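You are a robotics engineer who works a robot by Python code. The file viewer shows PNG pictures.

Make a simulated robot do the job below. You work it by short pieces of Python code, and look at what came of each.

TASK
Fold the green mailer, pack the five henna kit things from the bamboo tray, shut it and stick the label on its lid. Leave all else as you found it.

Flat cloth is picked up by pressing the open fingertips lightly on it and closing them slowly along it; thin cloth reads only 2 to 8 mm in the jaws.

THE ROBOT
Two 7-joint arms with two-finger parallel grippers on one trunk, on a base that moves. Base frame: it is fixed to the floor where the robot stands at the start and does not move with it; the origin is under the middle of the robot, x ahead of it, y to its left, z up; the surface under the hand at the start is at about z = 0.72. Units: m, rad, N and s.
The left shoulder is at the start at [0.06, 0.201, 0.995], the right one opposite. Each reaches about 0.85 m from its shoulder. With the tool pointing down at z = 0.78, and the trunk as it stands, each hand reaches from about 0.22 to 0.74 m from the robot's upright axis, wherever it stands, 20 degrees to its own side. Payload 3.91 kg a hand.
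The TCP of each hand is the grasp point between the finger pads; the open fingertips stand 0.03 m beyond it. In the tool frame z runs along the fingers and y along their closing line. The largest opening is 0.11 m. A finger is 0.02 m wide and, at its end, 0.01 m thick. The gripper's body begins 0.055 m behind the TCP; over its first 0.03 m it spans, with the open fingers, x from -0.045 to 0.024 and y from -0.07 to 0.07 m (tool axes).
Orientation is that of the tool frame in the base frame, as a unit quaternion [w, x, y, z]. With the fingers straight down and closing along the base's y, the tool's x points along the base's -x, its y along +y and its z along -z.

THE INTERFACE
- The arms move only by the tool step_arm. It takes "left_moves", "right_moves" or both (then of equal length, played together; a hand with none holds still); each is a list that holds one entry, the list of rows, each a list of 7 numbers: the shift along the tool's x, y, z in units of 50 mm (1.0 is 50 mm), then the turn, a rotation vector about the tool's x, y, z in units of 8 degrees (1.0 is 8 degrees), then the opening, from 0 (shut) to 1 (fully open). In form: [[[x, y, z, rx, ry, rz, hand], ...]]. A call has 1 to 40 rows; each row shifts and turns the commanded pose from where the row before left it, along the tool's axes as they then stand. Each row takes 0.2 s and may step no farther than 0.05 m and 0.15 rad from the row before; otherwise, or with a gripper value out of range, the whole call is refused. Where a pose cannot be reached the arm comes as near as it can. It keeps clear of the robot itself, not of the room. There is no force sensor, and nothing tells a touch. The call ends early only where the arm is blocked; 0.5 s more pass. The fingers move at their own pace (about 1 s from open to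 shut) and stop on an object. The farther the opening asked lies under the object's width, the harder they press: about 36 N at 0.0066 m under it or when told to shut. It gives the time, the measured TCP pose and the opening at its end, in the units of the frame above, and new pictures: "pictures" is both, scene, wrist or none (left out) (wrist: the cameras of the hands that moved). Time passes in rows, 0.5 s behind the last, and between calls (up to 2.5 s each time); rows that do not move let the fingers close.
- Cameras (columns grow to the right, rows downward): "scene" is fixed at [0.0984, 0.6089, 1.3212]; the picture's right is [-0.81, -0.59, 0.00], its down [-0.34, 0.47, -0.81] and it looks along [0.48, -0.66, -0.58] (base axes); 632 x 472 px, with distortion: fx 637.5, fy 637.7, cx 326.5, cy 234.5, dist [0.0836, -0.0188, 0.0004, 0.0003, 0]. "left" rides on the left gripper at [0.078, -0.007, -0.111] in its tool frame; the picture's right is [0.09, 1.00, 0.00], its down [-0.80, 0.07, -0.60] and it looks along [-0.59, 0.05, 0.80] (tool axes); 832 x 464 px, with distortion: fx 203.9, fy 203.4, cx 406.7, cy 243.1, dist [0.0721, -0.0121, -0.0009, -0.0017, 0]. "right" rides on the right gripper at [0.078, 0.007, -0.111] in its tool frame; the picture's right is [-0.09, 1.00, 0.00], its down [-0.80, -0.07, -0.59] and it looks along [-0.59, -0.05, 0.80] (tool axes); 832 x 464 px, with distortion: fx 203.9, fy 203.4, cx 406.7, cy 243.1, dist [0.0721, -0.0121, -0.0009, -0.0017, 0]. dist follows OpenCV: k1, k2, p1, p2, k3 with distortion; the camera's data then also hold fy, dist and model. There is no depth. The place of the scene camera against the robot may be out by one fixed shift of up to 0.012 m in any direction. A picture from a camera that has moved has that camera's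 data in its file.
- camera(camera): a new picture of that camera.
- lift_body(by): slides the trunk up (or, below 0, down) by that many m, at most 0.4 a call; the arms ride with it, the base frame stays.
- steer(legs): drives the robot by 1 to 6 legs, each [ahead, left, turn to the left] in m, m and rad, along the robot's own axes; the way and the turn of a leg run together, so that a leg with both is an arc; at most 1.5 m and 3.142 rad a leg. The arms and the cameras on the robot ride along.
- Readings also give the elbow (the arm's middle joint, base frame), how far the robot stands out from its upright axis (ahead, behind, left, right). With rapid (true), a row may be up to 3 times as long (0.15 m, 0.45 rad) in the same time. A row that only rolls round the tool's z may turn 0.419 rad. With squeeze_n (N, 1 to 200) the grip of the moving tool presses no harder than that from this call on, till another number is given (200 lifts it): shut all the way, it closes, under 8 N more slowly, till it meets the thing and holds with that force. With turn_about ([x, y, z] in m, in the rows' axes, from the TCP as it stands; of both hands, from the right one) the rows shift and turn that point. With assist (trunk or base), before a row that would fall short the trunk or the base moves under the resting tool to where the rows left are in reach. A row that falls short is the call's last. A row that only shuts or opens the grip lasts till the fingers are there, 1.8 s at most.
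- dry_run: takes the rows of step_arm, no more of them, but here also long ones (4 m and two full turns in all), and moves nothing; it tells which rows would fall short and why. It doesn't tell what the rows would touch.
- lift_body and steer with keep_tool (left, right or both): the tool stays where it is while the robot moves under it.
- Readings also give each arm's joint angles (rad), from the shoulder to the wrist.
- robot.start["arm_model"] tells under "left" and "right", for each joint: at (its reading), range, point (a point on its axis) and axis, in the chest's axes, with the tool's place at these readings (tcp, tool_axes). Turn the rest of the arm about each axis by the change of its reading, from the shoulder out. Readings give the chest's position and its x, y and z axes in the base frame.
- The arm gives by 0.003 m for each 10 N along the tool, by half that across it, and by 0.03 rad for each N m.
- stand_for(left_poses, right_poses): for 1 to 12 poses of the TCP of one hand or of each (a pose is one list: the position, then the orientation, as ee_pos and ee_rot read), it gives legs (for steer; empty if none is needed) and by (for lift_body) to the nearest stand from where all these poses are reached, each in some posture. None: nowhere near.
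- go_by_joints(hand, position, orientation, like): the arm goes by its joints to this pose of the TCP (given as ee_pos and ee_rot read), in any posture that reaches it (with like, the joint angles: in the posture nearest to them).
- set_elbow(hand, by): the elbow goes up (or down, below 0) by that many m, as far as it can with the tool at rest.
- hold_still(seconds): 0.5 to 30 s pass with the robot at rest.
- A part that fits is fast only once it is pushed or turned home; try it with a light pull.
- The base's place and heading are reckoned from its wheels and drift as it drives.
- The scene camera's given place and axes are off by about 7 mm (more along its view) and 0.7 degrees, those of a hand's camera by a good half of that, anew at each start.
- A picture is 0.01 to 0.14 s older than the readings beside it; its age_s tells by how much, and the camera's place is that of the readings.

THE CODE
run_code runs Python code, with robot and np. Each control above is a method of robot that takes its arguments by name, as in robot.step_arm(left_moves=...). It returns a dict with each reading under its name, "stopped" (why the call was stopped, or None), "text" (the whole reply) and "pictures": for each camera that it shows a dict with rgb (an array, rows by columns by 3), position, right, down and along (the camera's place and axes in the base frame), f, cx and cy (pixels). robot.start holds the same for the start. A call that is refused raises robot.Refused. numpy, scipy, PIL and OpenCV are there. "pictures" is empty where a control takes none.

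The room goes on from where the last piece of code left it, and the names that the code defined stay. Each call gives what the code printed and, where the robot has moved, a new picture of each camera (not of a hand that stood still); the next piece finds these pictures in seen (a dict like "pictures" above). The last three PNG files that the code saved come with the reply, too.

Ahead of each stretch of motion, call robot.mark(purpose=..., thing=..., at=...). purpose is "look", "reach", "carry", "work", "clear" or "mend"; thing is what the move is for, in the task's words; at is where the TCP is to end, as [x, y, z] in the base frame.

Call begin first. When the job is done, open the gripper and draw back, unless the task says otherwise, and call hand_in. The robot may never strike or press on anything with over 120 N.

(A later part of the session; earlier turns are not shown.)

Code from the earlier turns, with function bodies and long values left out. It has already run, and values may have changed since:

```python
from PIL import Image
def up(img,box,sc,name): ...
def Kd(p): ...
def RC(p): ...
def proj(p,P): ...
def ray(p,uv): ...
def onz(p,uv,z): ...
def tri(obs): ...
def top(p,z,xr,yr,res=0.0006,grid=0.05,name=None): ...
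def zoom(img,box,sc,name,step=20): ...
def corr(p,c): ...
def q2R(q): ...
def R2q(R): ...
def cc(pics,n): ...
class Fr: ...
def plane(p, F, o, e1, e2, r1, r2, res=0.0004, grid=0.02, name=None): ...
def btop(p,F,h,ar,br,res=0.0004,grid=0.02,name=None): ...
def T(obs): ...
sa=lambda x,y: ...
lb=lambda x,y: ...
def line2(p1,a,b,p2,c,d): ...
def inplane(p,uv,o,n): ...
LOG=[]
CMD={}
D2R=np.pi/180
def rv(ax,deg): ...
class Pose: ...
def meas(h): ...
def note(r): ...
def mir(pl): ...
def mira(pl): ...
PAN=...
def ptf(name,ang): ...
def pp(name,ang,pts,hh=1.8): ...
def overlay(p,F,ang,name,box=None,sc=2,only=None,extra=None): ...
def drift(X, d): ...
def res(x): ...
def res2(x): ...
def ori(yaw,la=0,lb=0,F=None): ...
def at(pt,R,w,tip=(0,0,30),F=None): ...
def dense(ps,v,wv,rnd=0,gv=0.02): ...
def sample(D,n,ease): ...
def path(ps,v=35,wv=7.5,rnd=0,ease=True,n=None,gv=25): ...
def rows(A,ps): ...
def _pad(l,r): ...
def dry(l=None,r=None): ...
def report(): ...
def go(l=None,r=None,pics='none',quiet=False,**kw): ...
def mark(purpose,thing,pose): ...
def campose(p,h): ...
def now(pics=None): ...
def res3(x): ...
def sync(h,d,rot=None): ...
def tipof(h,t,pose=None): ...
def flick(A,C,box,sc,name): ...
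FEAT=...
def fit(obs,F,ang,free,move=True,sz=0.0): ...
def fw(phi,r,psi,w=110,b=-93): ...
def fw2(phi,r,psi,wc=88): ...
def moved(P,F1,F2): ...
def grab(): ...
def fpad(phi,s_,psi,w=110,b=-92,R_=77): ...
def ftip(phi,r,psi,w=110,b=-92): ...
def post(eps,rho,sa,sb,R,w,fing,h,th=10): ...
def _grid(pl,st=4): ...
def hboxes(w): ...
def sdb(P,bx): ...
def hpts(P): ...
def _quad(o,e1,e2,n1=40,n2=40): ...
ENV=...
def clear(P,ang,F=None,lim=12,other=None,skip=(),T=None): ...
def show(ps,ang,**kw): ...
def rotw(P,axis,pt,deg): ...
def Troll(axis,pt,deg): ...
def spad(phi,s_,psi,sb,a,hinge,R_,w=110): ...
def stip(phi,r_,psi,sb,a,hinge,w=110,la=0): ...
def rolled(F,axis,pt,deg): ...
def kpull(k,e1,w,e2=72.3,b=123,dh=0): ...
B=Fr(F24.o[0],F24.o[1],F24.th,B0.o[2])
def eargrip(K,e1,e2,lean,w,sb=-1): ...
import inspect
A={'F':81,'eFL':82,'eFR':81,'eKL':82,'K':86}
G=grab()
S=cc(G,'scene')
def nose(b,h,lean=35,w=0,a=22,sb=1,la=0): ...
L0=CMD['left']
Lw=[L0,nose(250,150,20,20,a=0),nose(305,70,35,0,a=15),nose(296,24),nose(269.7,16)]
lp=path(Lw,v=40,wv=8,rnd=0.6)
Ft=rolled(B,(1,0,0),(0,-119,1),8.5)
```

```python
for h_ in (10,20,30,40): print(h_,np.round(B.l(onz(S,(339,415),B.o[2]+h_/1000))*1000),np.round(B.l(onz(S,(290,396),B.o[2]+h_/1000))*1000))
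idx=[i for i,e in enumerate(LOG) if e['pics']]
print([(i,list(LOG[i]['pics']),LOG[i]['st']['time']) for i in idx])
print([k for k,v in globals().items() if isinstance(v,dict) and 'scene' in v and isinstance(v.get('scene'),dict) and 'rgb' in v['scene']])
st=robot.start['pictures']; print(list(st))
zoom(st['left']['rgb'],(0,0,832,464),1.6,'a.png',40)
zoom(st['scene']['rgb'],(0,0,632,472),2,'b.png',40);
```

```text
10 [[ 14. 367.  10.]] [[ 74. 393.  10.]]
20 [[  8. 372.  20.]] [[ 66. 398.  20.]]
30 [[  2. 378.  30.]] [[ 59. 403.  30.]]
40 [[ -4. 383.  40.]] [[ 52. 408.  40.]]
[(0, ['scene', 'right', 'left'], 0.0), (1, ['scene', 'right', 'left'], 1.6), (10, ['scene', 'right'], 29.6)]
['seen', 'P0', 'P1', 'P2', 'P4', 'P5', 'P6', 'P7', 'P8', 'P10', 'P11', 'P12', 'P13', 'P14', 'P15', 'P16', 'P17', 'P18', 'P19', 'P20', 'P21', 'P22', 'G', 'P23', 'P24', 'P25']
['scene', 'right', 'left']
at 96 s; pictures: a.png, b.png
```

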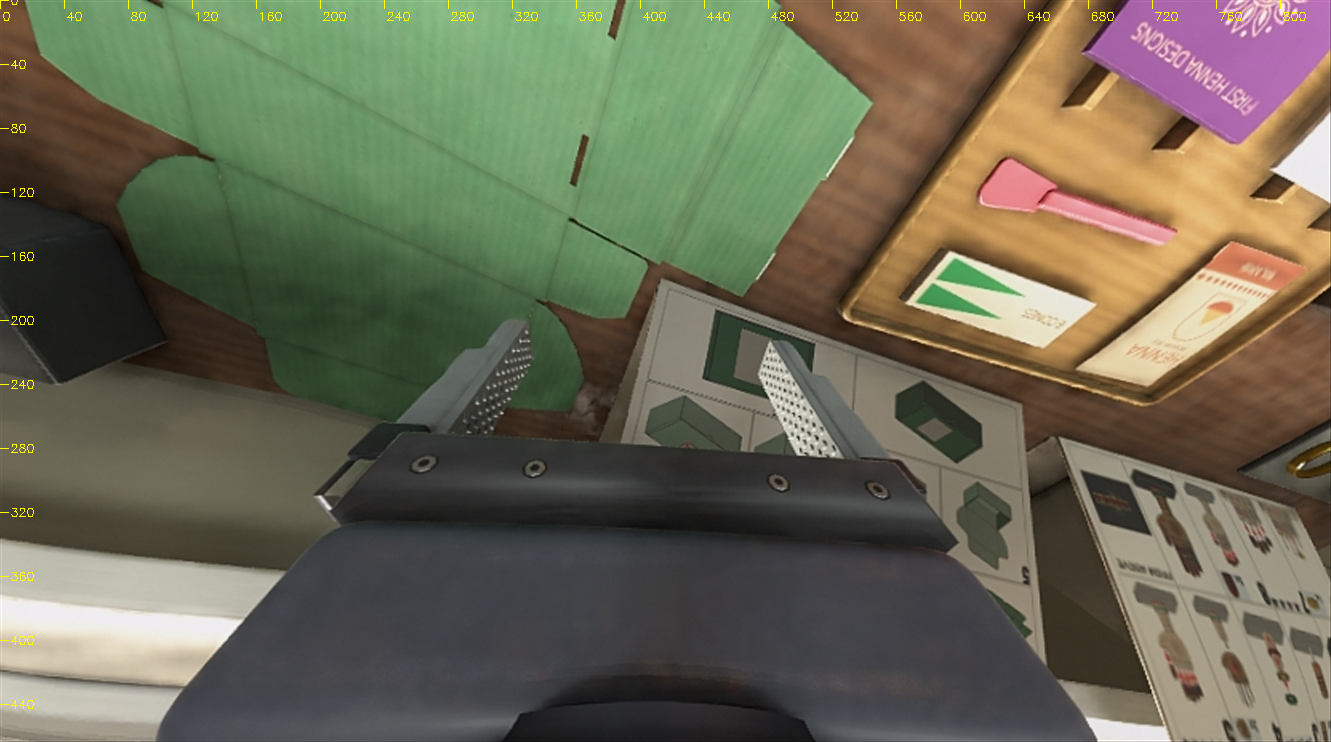

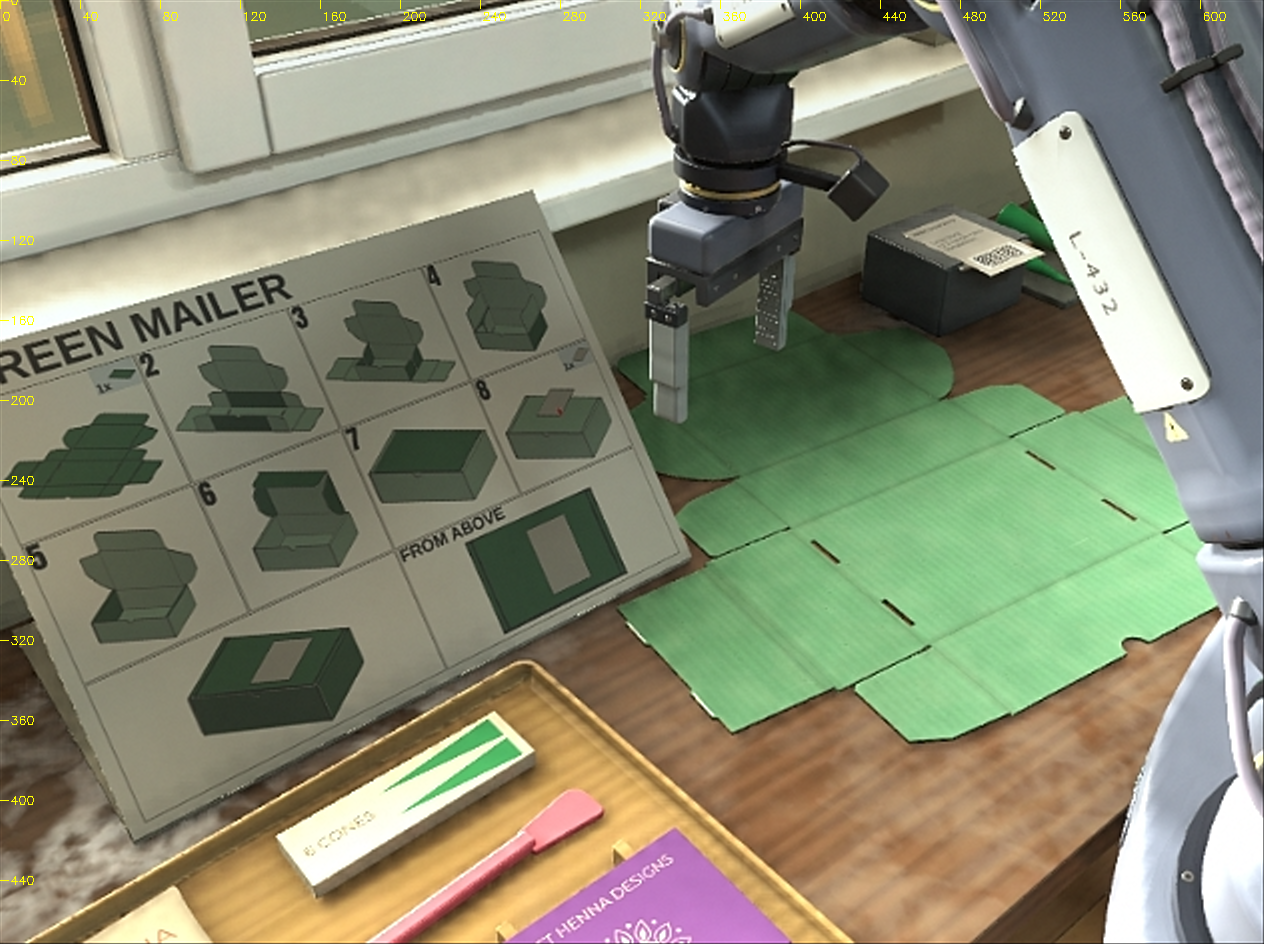

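```python
Lc=cc(st,'left'); Sc=cc(st,'scene')
zoom(Lc['rgb'],(520,0,832,260),4,'a.png',20)
zoom(Sc['rgb'],(0,320,440,472),3,'b.png',20)
for nm,u,v in [('book corner',(678,32),(339,414.5)),('tray corner',(527,197),(263,330)),('cones c',(566,187),(247,356)),('cones c2',(592,157),(267,376)),('cones c3',(684,189),(159,446)),('cones c4',(653,217),(138,418))]:
    try:
        r=tri([(Lc,u),(Sc,v)])
    except Exception as e:
        r=tri(Lc,u,Sc,v)
    X=r[0] if isinstance(r,tuple) else r
    print(nm,np.round(X,4),np.round(B.l(X)*1000),r[1] if isinstance(r,tuple) else '')
```

```text
book corner [0.3794 0.2184 0.7398] [  9. 373.  21.] [0.0010627455587996597, 0.001062745558799579]
tray corner [0.5469 0.1612 0.7327] [185. 354.  14.] [0.0002692918499251648, 0.0002692918499252901]
cones c [0.5303 0.209  0.732 ] [158. 397.  13.] [0.0010568189733202032, 0.0010568189733202098]
cones c2 [0.4891 0.2185 0.7313] [116. 397.  12.] [0.0002218481137880144, 0.00022184811378816758]
cones c3 [0.5202 0.3653 0.7303] [114. 547.  11.] [0.0020597511980187232, 0.002059751198018788]
cones c4 [0.5645 0.356  0.7341] [159. 548.  15.] [0.00043487265831230776, 0.00043487265831220476]
at 96 s; pictures: a.png, b.png
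```

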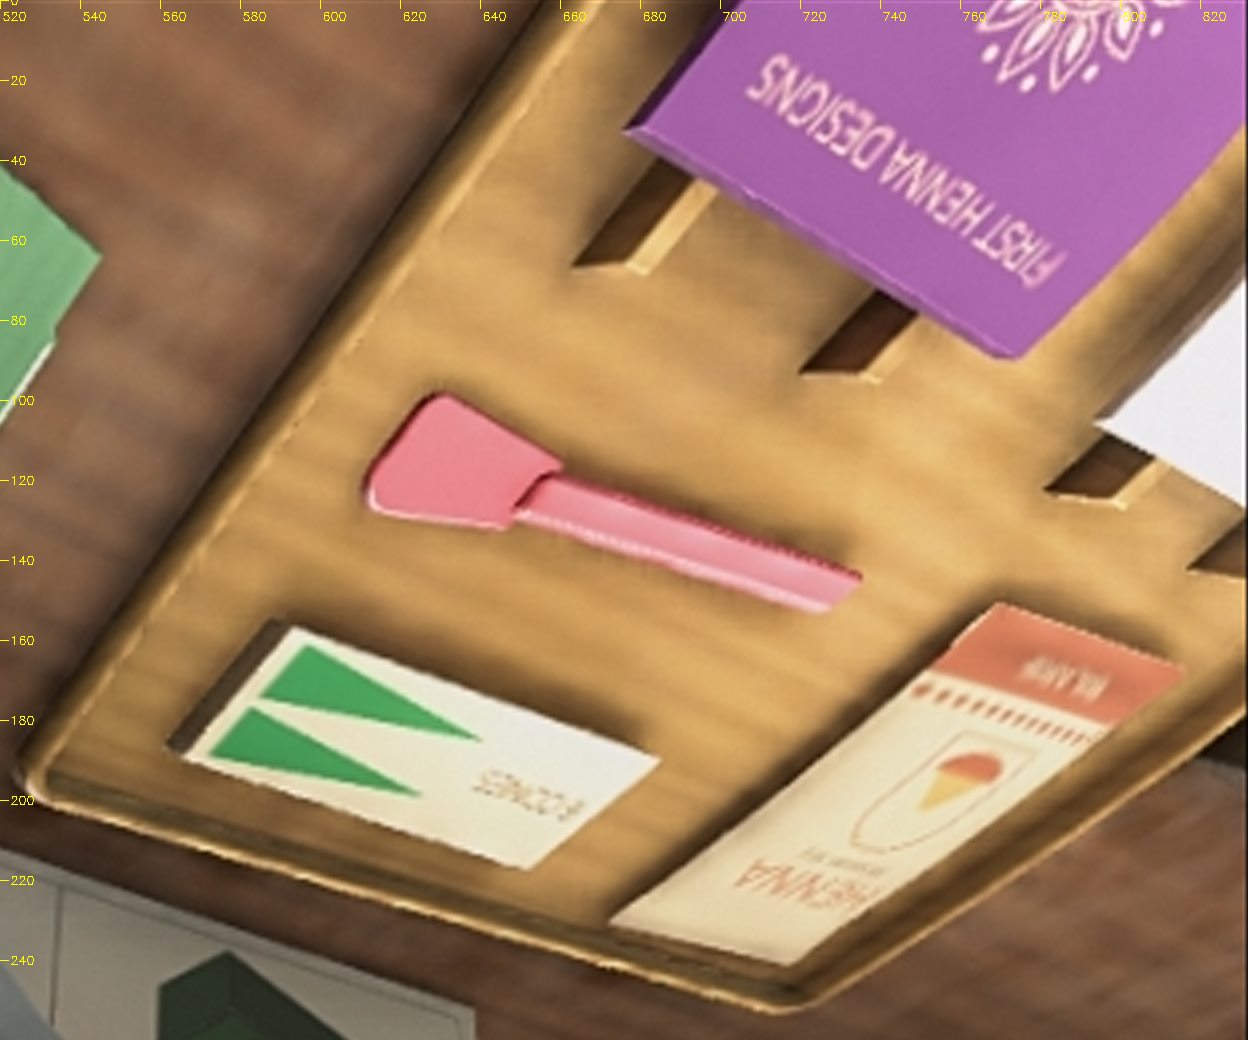

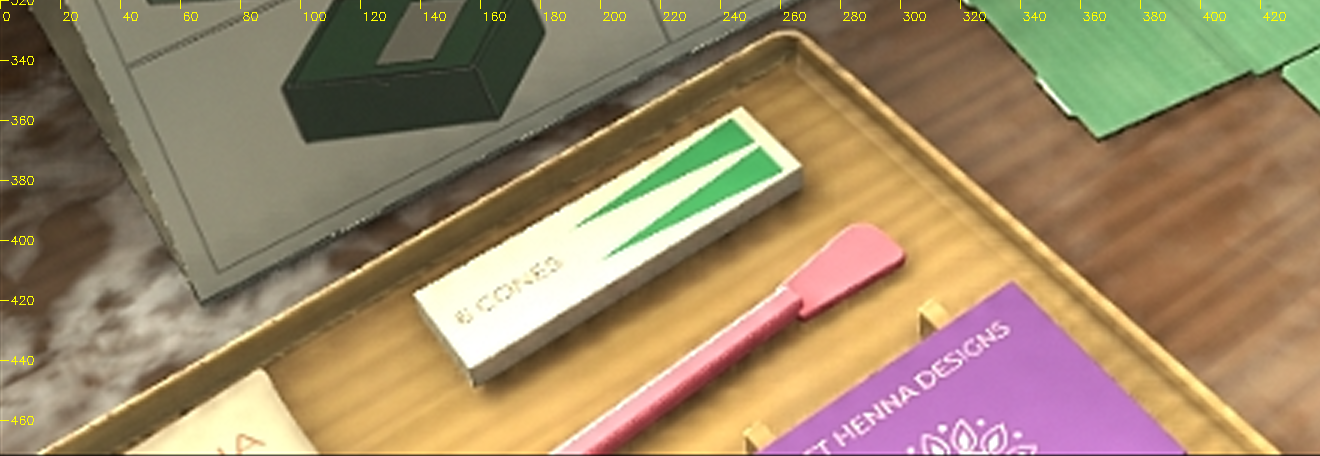

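```python
ga,gb=np.meshgrid(np.arange(-140,186,8),np.arange(350,700,8))
ENV['tray']=B.w(np.c_[ga.ravel(),gb.ravel(),np.full(ga.size,26)]/1000)
R0=CMD['right']; Rt=rotw(R0,(1,0,0),(0,-119,1),8.5)
Lw=[L0,at((0,235,128),ori(-50,0,15),25),at((15,305,70),ori(-10,0,30),0),nose(292,26),nose(269.7,16.5)]
lp=path(Lw,v=36,wv=8,rnd=0.5)
rp=[R0]*2+path([R0,Rt],n=8)
show(lp[-7:],A,F=Ft,lim=15)
mark('reach','left side wall of the green mailer',lp[-1])
go(lp,rp)
P26=grab()
overlay(cc(P26,'scene'),Ft,dict(A,oR=8.5),'s.png',box=(320,120,632,472),sc=3)
overlay(cc(P26,'left'),Ft,dict(A,oR=8.5),'l.png',sc=1.6)
overlay(cc(P26,'right'),Ft,dict(A,oR=8.5),'r.png',sc=1.6);
```

```text
0 [  6. 276. 131.] 14 
1 [  9. 290. 120.] 10 
2 [ 12. 303. 109.] 5 
3 [ 15. 315.  96.] 1 
4 [ 19. 318.  69.] 0 
5 [ 22. 306.  43.] 0 table 11.0
6 [ 22. 295.  35.] 0 iL/fin- 12.4; tray/body 14.4; table 3.5
t 100.4 rows 15
left tcp [ 22.5 295.9  36.5] err [0.5 0.8 1.1] rot err [ 0.11 -0.11  0.23] w 0.1/0.0 [0.62, 0.674, 0.063, 1.913, 0.358, 0.66, -0.749]
right tcp [  81.1 -183.3   50.7] err [ 2.   1.3 10.6] rot err [-0.68  0.5  -0.12] w 2.0/0.0 [0.597, 1.033, 0.483, 1.379, -0.052, 1.049, -1.901]
at 100 s; pictures: scene, right, left, s.png, l.png, r.png
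```

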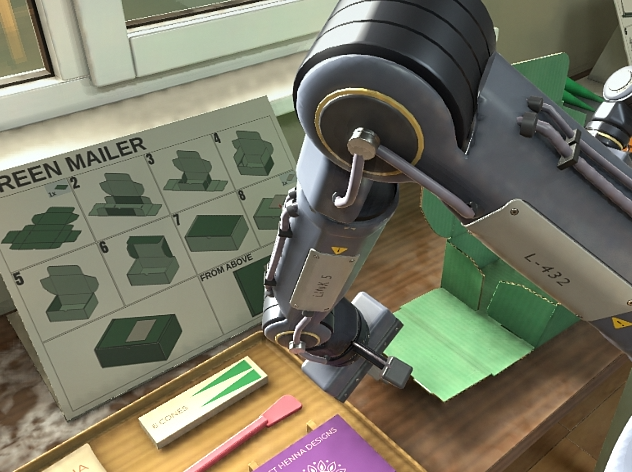

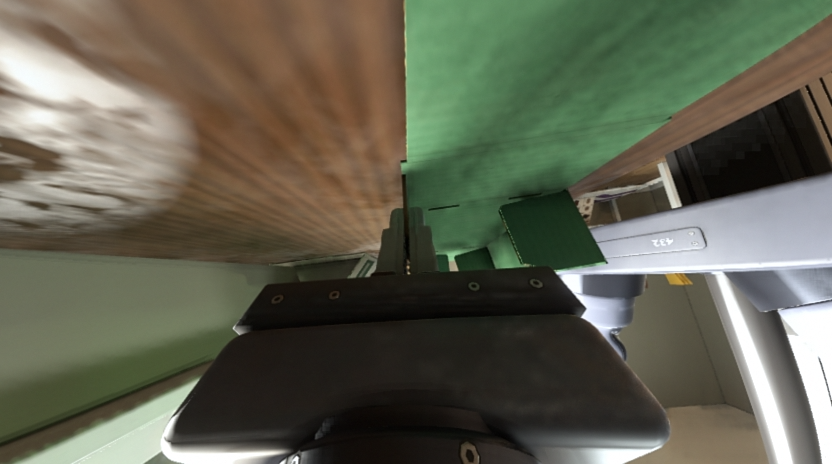

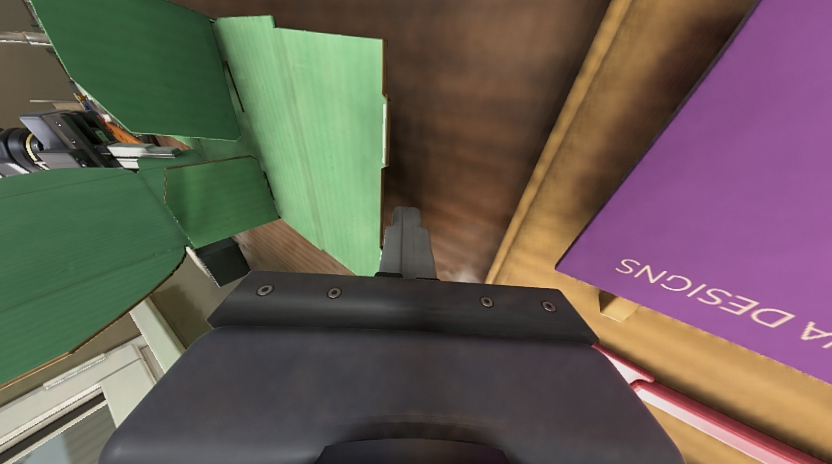

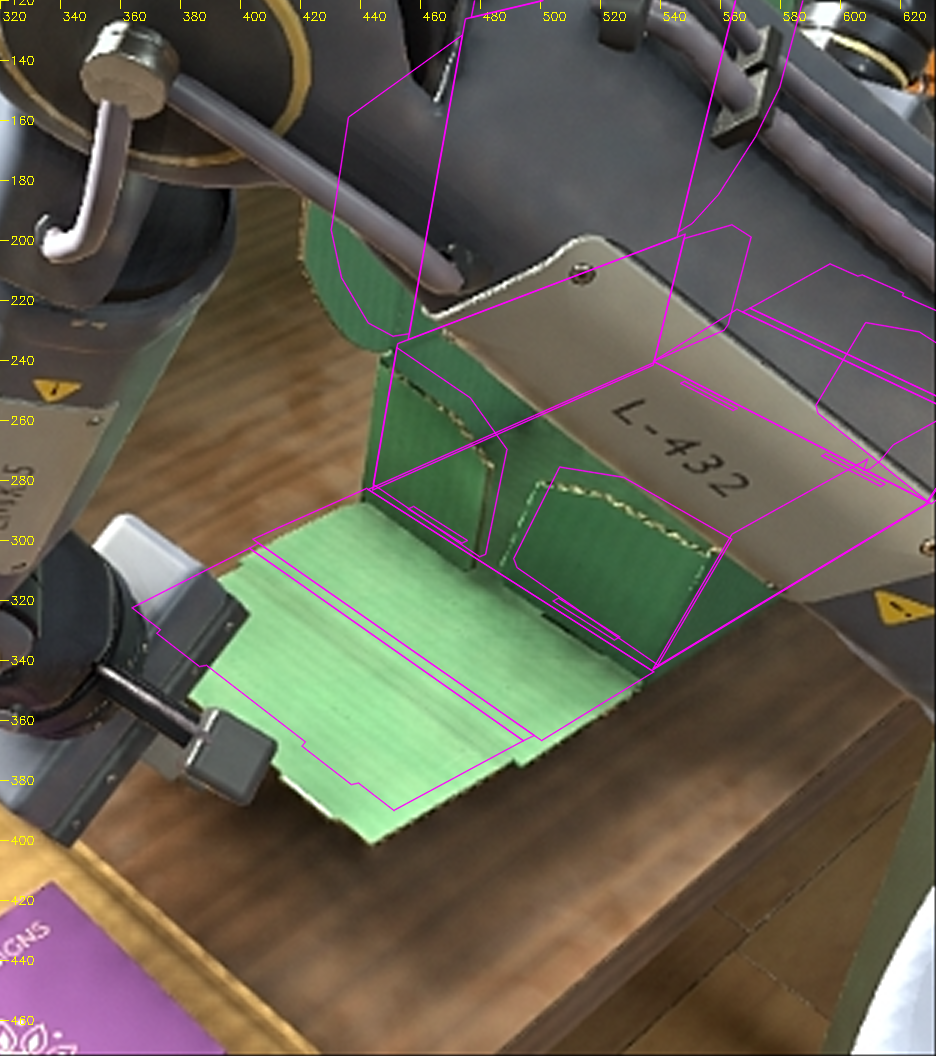

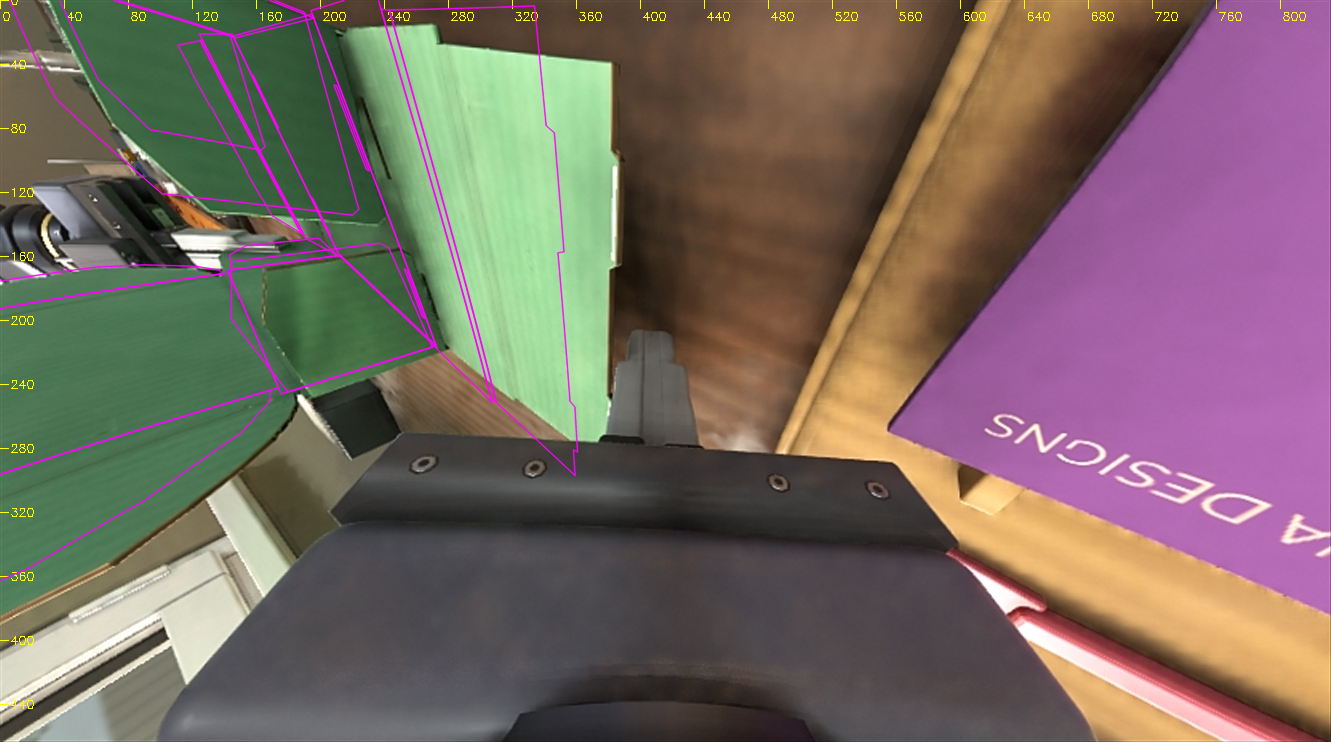

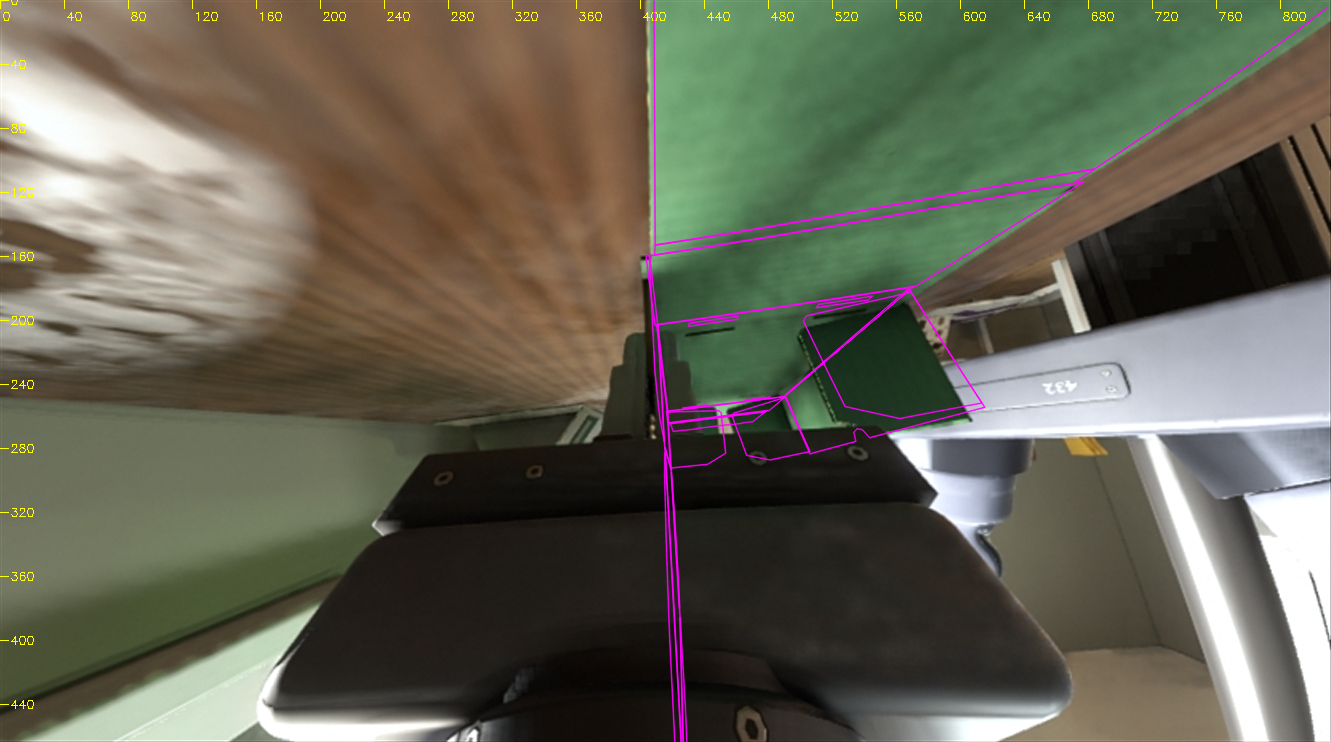

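```python
S=cc(P26,'scene'); Lc=cc(P26,'left'); Rc=cc(P26,'right')
for nm,u,v in [('iLf',(382.5,39.5),(444.5,401)),('oLf',(273,15.5),(493,375.5)),('cLF',(212,19),(533,350)),('cLB',(280,218),(440.5,287.5)),('kTL',(186,247),(447,240))]:
    X,e=tri([(Lc,u),(S,v)]); print(nm,np.round(B.l(X)*1000,1),np.round(np.array(e)*1000,1))
print('nose',tipof('left',(0,-10,30)),'step',tipof('left',(0,-15,4)))
zoom(Lc['rgb'],(330,130,470,290),6,'a.png',20);
```

```text
iLf [-66.8 279.   41.2] [0.1 0.1]
oLf [-74.8 200.9  35.4] [0.4 0.4]
cLF [-75.6 121.7  29.6] [2. 2.]
cLB [ 77.3 122.3  32.2] [0.8 0.8]
kTL [ 81.  114.3 108.4] [0.6 0.6]
nose [ 22.6 270.5  17.6] step [ 22.5 281.3  41.8]
at 100 s; pictures: a.png
```

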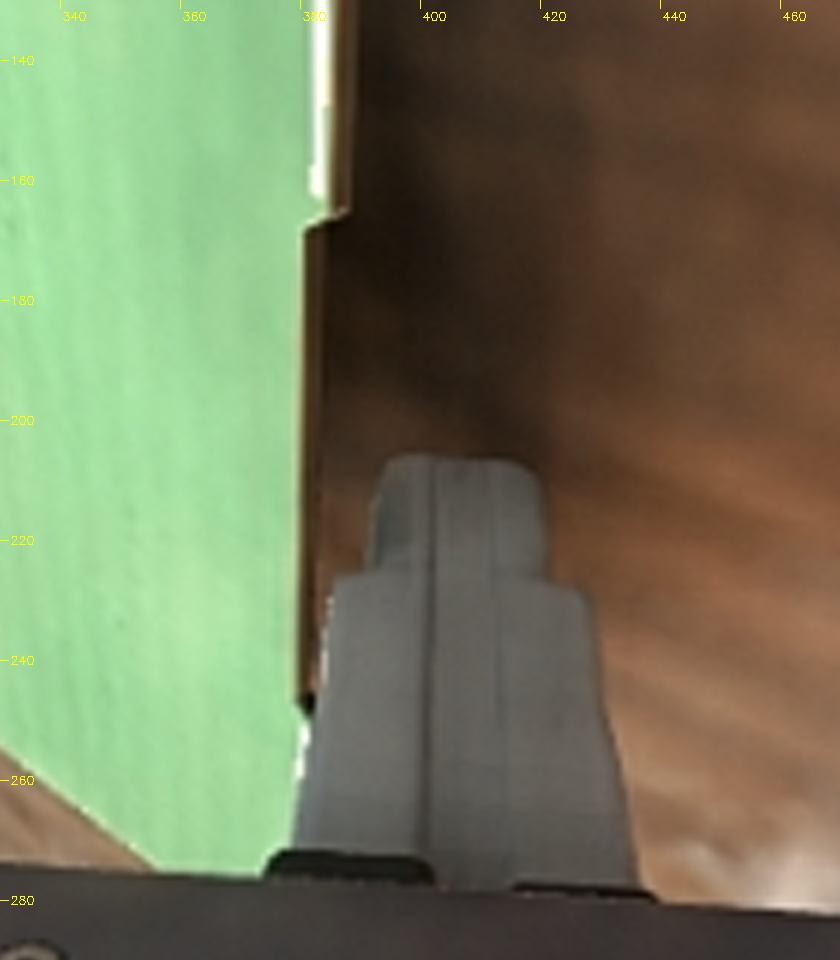

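```python
from scipy.optimize import minimize
import PIL.ImageDraw as ID
def U(t): return np.array([np.cos(t*D2R),np.sin(t*D2R)])
def chain(th):
    p0=np.array([120,1.5]); p1=p0+78.5*U(th[0]); p2=p1+6.5*U(th[0]+th[1]); p3=p2+77*U(sum(th)); return np.array([p0,p1,p2,p3])
def h2d(P,sb=1):
    out=[]
    for k,(lo,hi) in hboxes(P.w*1000).items():
        if k=='cam': continue
        c=[(0,lo[1],lo[2]),(0,hi[1],lo[2]),(0,hi[1],hi[2]),(0,lo[1],hi[2])]
        q=np.array([B.l(P.pt(np.array(x)/1000))*1000 for x in c]); out.append((k,np.c_[sb*q[:,1],q[:,2]]))
    return out
def sd2(X,poly):
    c=poly.mean(0); e1=poly[1]-poly[0]; e2=poly[3]-poly[0]; h=np.array([np.linalg.norm(e1),np.linalg.norm(e2)])/2
    q=np.abs(np.c_[(X-c)@e1/(2*h[0]),(X-c)@e2/(2*h[1])])-h
    return np.linalg.norm(np.maximum(q,0),axis=1)+np.minimum(q.max(1),0)
def cpts(th):
    c=chain(th); return np.concatenate([np.linspace(c[0],c[1],80),np.linspace(c[1],c[2],7),np.linspace(c[2],c[3],80)])
def simroll(ps,th0,sb=1,sub=6,name='a.png',every=1):
    th=np.array(th0,float); mx=th.copy(); res=[]; prev=ps[0]
    for P in ps:
        for Q in path([prev,P],n=sub,ease=False):
            H=h2d(Q,sb); rest=mx/2
            def E(t):
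                X=cpts(t); e=((t-rest)**2).sum()+ (t**2).sum()*0.0
                e+=sum(400*(np.minimum(sd2(X,p)-0.75,0).min())**2 for k,p in H[:7])
                e+=200*max(0,t[0]-91)**2+200*max(0,t[1]-95)**2+200*max(0,t[2]-95)**2+0.3*((t-th)**2).sum()
                return e
            th=minimize(E,th,method='Nelder-Mead',options=dict(xatol=0.05,fatol=0.05,initial_simplex=th+np.r_[np.zeros((1,3)),np.eye(3)*1.0])).x; mx=np.maximum(mx,th)
        prev=P; X=cpts(th); res.append((th.copy(),H))
        print(np.round(th),'in',round(th.sum()),{k:round(float(sd2(X,p).min()),1) for k,p in H if sd2(X,p).min()<4})
    rs=res[::every]; nc=5; nr=(len(rs)+nc-1)//nc; im=Image.new('RGB',(nc*300,nr*240),'white'); d=ID.Draw(im)
    for i,(t,H) in enumerate(rs):
        T=lambda p:[((i%nc)*300+float(x)-10,(i//nc)*240+230-float(y)) for x,y in p]
        d.line(T([(10,0),(120,0)]),fill='green'); d.line(T(chain(t)),fill='green',width=2); d.line(T([(117,0),(117,77)]),fill='orange')
        for k,p in H[:7]: d.polygon(T(p),outline='black')
    im.save(name); return res
def edgepose(t1,s,sb=1,a=22):
    e=chain([t1,t1/1.41,t1/1.41])[3]; return at((a,sb*e[0],e[1]),ori(0,0,sb*35),0,tip=(0,-sb*15.75,30-s))
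def two(rb,rh,w,lean,sb=1,a=22): return at((a,sb*rb,rh),ori(0,0,sb*lean),w,tip=(0,-sb*w/2,30))
WA=[CMD['left'],edgepose(13,28),edgepose(18,29),edgepose(23,29),nose(211,89,35,8),nose(188,99,35,20),nose(160,96,35,32),nose(135,89,35,35),nose(118,92,35,35),nose(112,100,35,36),nose(95,102,35,40),
    two(85,98,45,35),two(71,84.5,55,24),two(70.6,67.5,53,17),two(80,48,42,10),two(97,35.6,24.5,4),two(112.7,32,8.8,0)]
res=simroll(WA,[10,5,5])
```

```text
[7. 4. 3.] in 14 {'tip-': 0.7}
[12.  8.  8.] in 28 {'tip-': 0.7, 'fin-': 0.7}
[14. 15. 14.] in 43 {'tip-': 0.7, 'fin-': 0.7}
[18. 20. 19.] in 56 {'tip-': 0.7, 'fin-': 0.7}
[29. 22. 18.] in 69 {'tip-': 0.7, 'fin-': 2.0}
[42. 21. 17.] in 81 {'tip-': 0.7}
[58. 22. 19.] in 99 {'tip-': 0.7}
[78. 18. 13.] in 109 {'tip-': 0.6}
[88. 18. 13.] in 119 {'tip-': 0.7}
[86. 25. 20.] in 131 {'tip-': 0.7}
[89. 33. 26.] in 147 {'tip-': 0.7}
[89. 38. 32.] in 159 {'tip+': 0.7, 'tip-': 0.7}
[89. 48. 43.] in 181 {'tip+': 0.7, 'tip-': 0.7}
[89. 59. 52.] in 200 {'tip+': 0.7, 'tip-': 0.7}
[89. 71. 64.] in 224 {'tip+': 0.7, 'tip-': 0.6}
[88. 82. 78.] in 248 {'tip+': 0.4, 'fin+': 1.4, 'tip-': 0.6}
[89. 90. 90.] in 269 {'tip+': 0.9, 'fin+': 0.6, 'tip-': 0.6, 'fin-': 1.2}
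at 100 s; pictures: a.png
```

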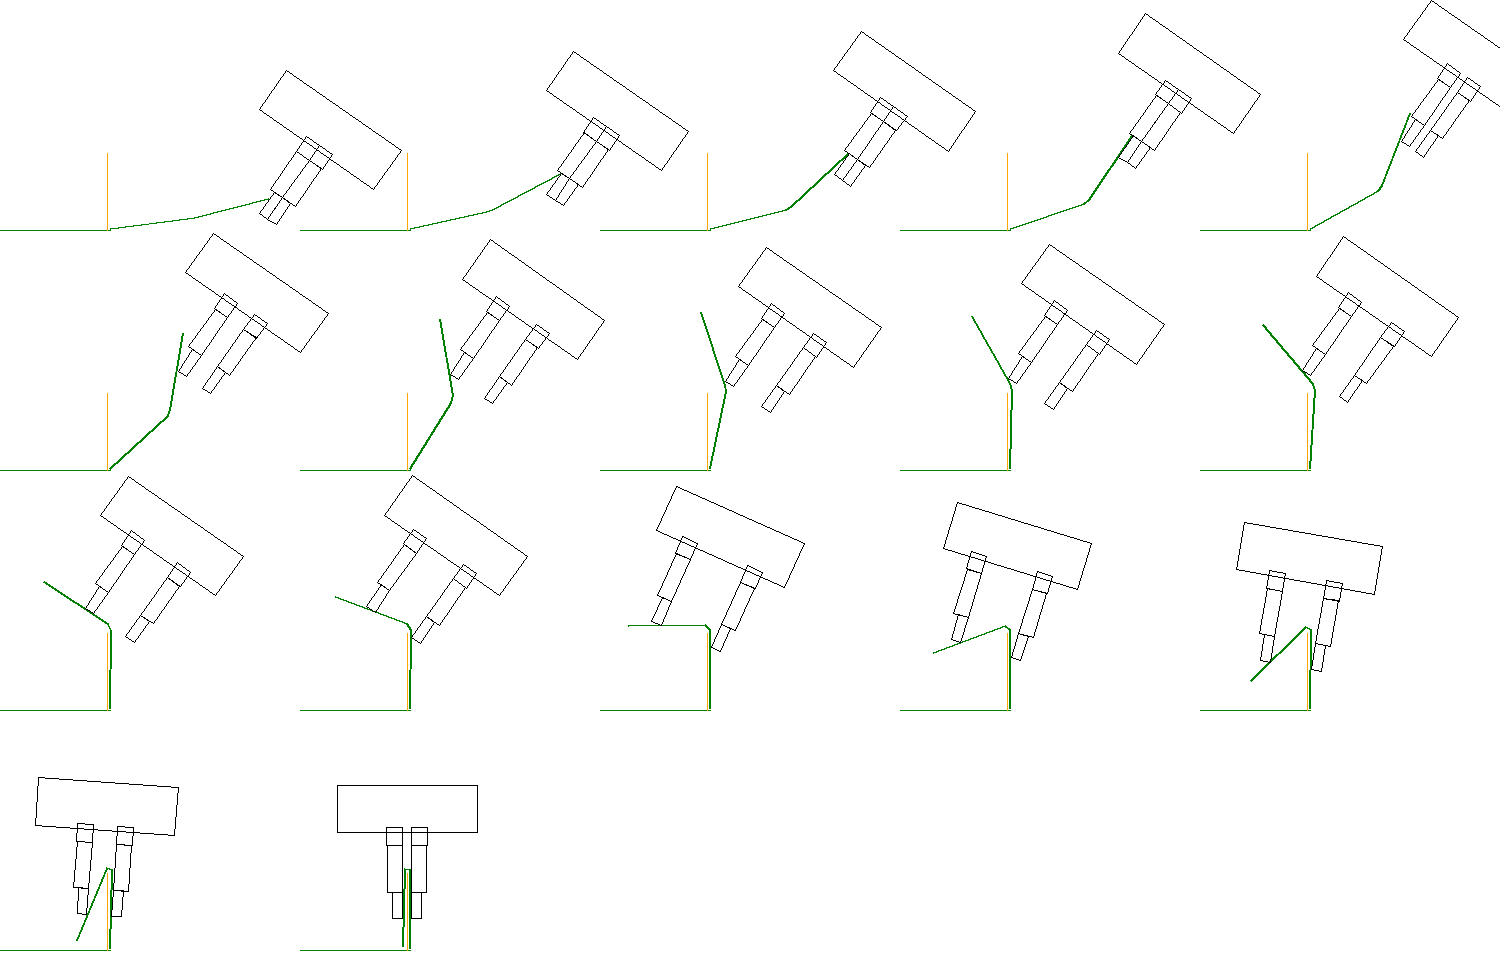

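```python
gp=B.l(R0.p)*1000
R1=rotw(R0,(1,0,0),(0,-170,40),-1.8)
rp=path([CMD['right'],R1],n=5)
lp=[CMD['left']]*3+path(WA[:7],v=16,wv=5,rnd=0.5,gv=12)
print(len(lp)); dry(lp,rp)
mark('work','left side wall of the green mailer',lp[-1])
go(lp,rp)
P27=grab()
A1=dict(A,oL=58,sL=22,iL=19)
overlay(cc(P27,'scene'),B,A1,'s.png',box=(320,120,632,472),sc=3)
overlay(cc(P27,'left'),B,A1,'l.png',sc=1.6)
overlay(cc(P27,'right'),B,A1,'r.png',sc=1.6);
```

```text
13
dry(13 rows): every row is in reach
t 103.4 rows 13
left tcp [ 21.9 197.8 107.2] err [-0.1 -0.7  1.5] rot err [ 0.25 -0.06  0.35] w 32.5/32.0 [0.349, 0.518, 0.105, 2.047, 0.384, 0.6, -0.459]
right tcp [  79.6 -179.8   52.5] err [ 0.5 -2.1  2.9] rot err [ 1.1   0.4  -0.48] w 2.0/0.0 [0.508, 0.962, 0.417, 1.452, -0.12, 0.955, -1.799]
at 103 s; pictures: scene, right, left, s.png, l.png, r.png
```

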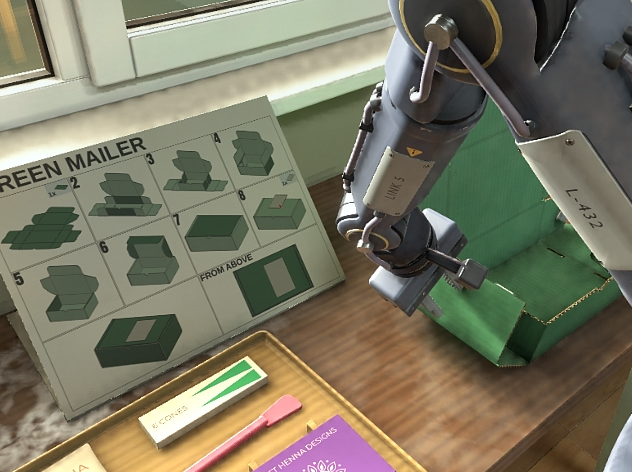

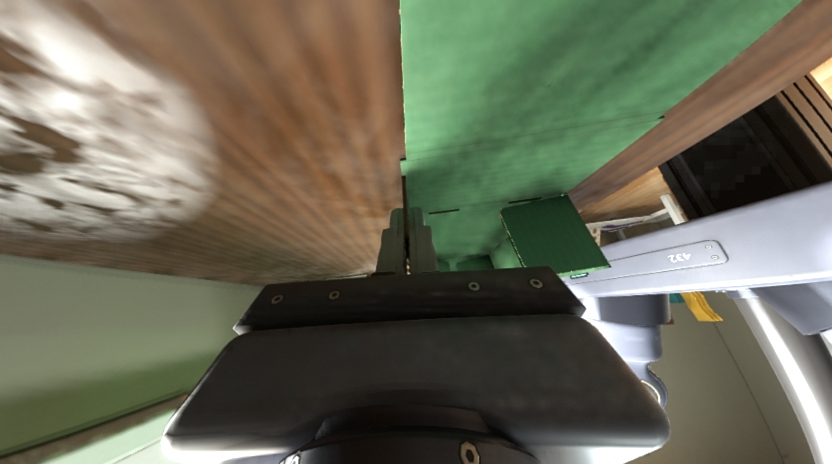

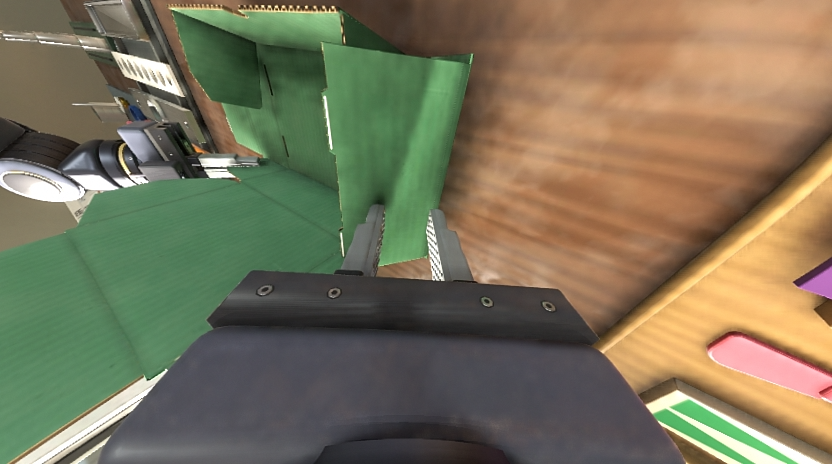

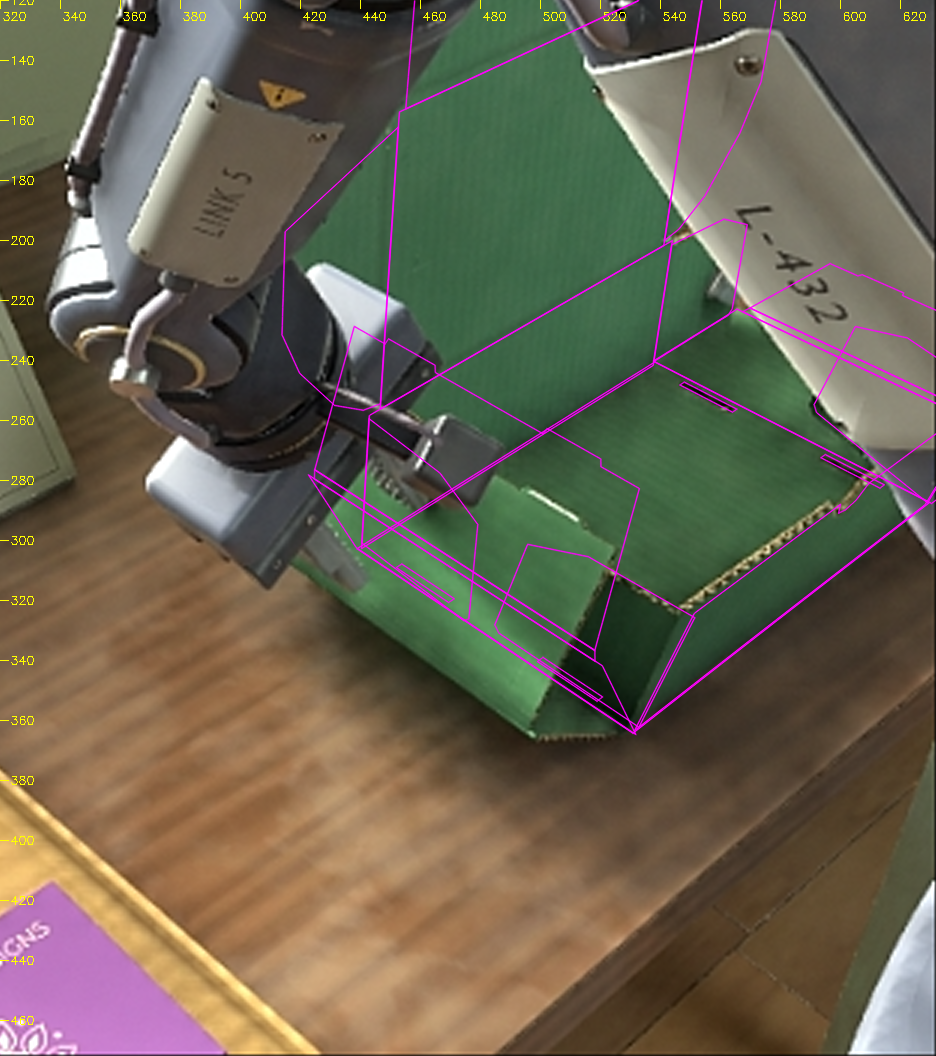

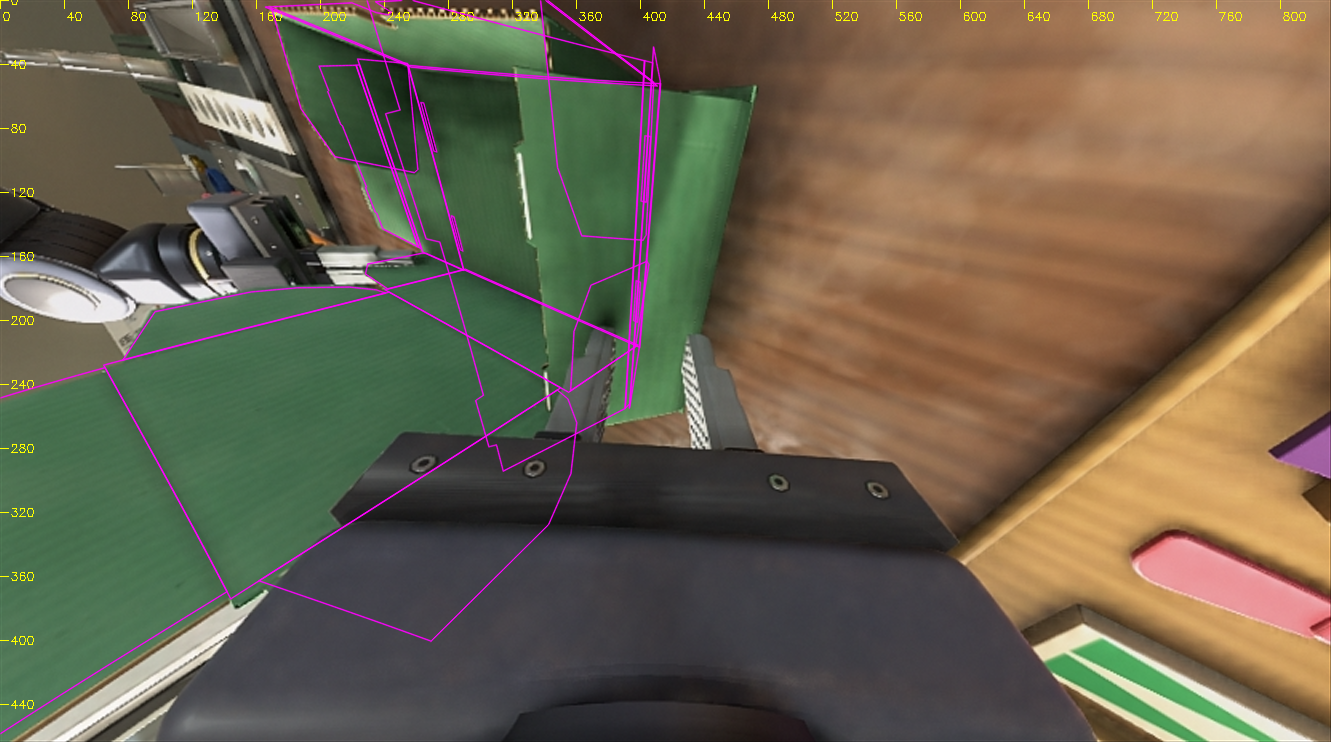

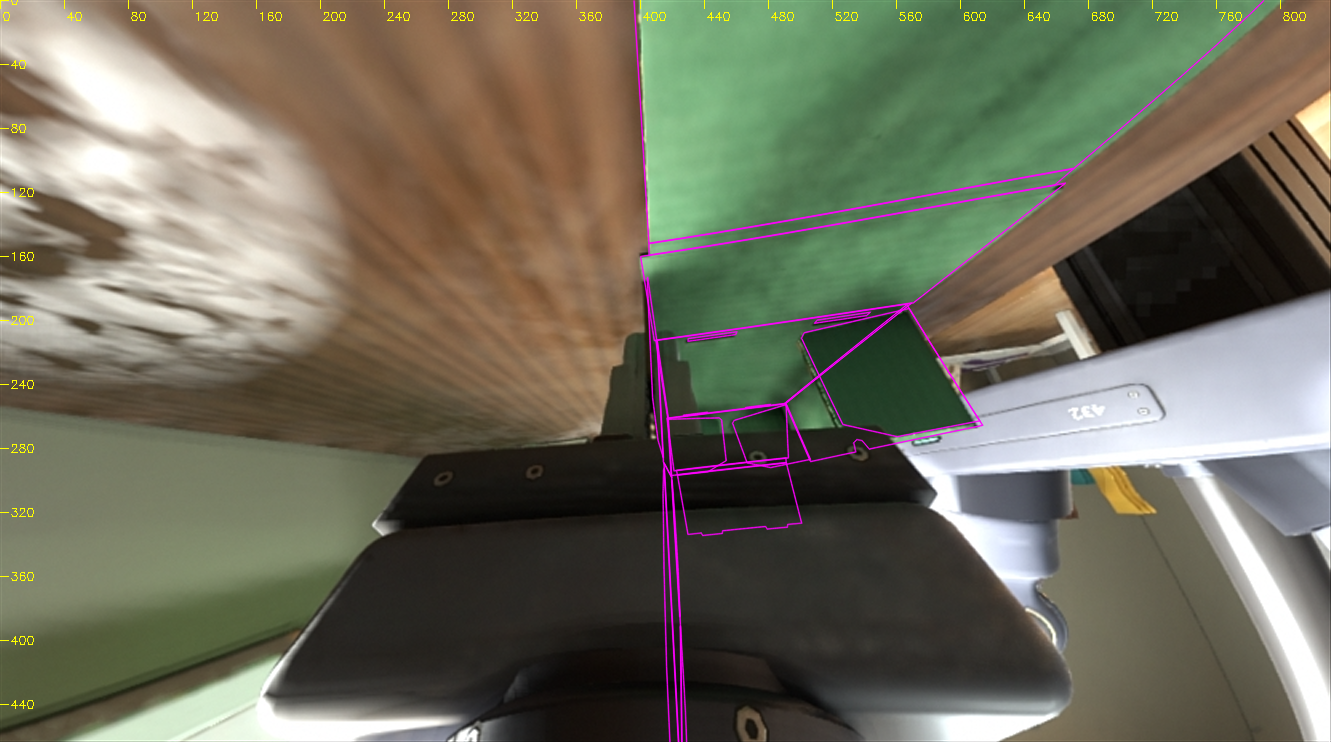

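```python
S=cc(P27,'scene'); Lc=cc(P27,'left'); Rc=cc(P27,'right')
zoom(Lc['rgb'],(290,0,490,280),4,'a.png',20); zoom(S['rgb'],(460,260,600,390),7,'b.png',10)
for nm,u,v in [('iLf',(321.5,42),(525,303)),('oLf',(473,53),(497.5,366)),('fTL',(341,8),(547,323))]:
    X,e=tri([(Lc,u),(S,v)]); print(nm,np.round(B.l(X)*1000,1),np.round(np.array(e)*1000,1))
obs=[(Lc,'iLf',(321.5,42)),(S,'iLf',(525,303)),(Lc,'oLf',(473,53)),(S,'oLf',(497.5,366)),(S,'cLF',(529,364)),(S,'sRBb',(547,247.5)),(S,'sRBf',(564,256.5)),(Rc,'cRF',(567,193)),(Rc,'sRBf',(459,210)),(Rc,'sRBb',(429,213)),(Lc,'fTL',(341,8)),(S,'fTL',(547,323))]
F1,a1=fit(obs,B,dict(A,oL=30,sL=40,iL=40),['oL','sL','iL','F'])
print('nose',tipof('left',(0,-26,30)))
```

```text
iLf [-66.4 148.1 114. ] [0.4 0.4]
oLf [-72.9 190.1  42.3] [0.8 0.8]
fTL [-84.5 120.4  77.5] [0.8 0.8]
shift [ 2.69  2.68 -1.08  0.  ] {'F': 80.9, 'eFL': 82.0, 'eFR': 81.0, 'eKL': 82.0, 'K': 86.0, 'oL': 32.8, 'sL': 54.7, 'iL': 35.3} res [0.2 0.6 0.7 1.5 1.5 0.6 0.5 0.8 1.3 0.3 0.8 1.3]
nose [ 22.2 159.3  97.3]
at 103 s; pictures: a.png, b.png
```

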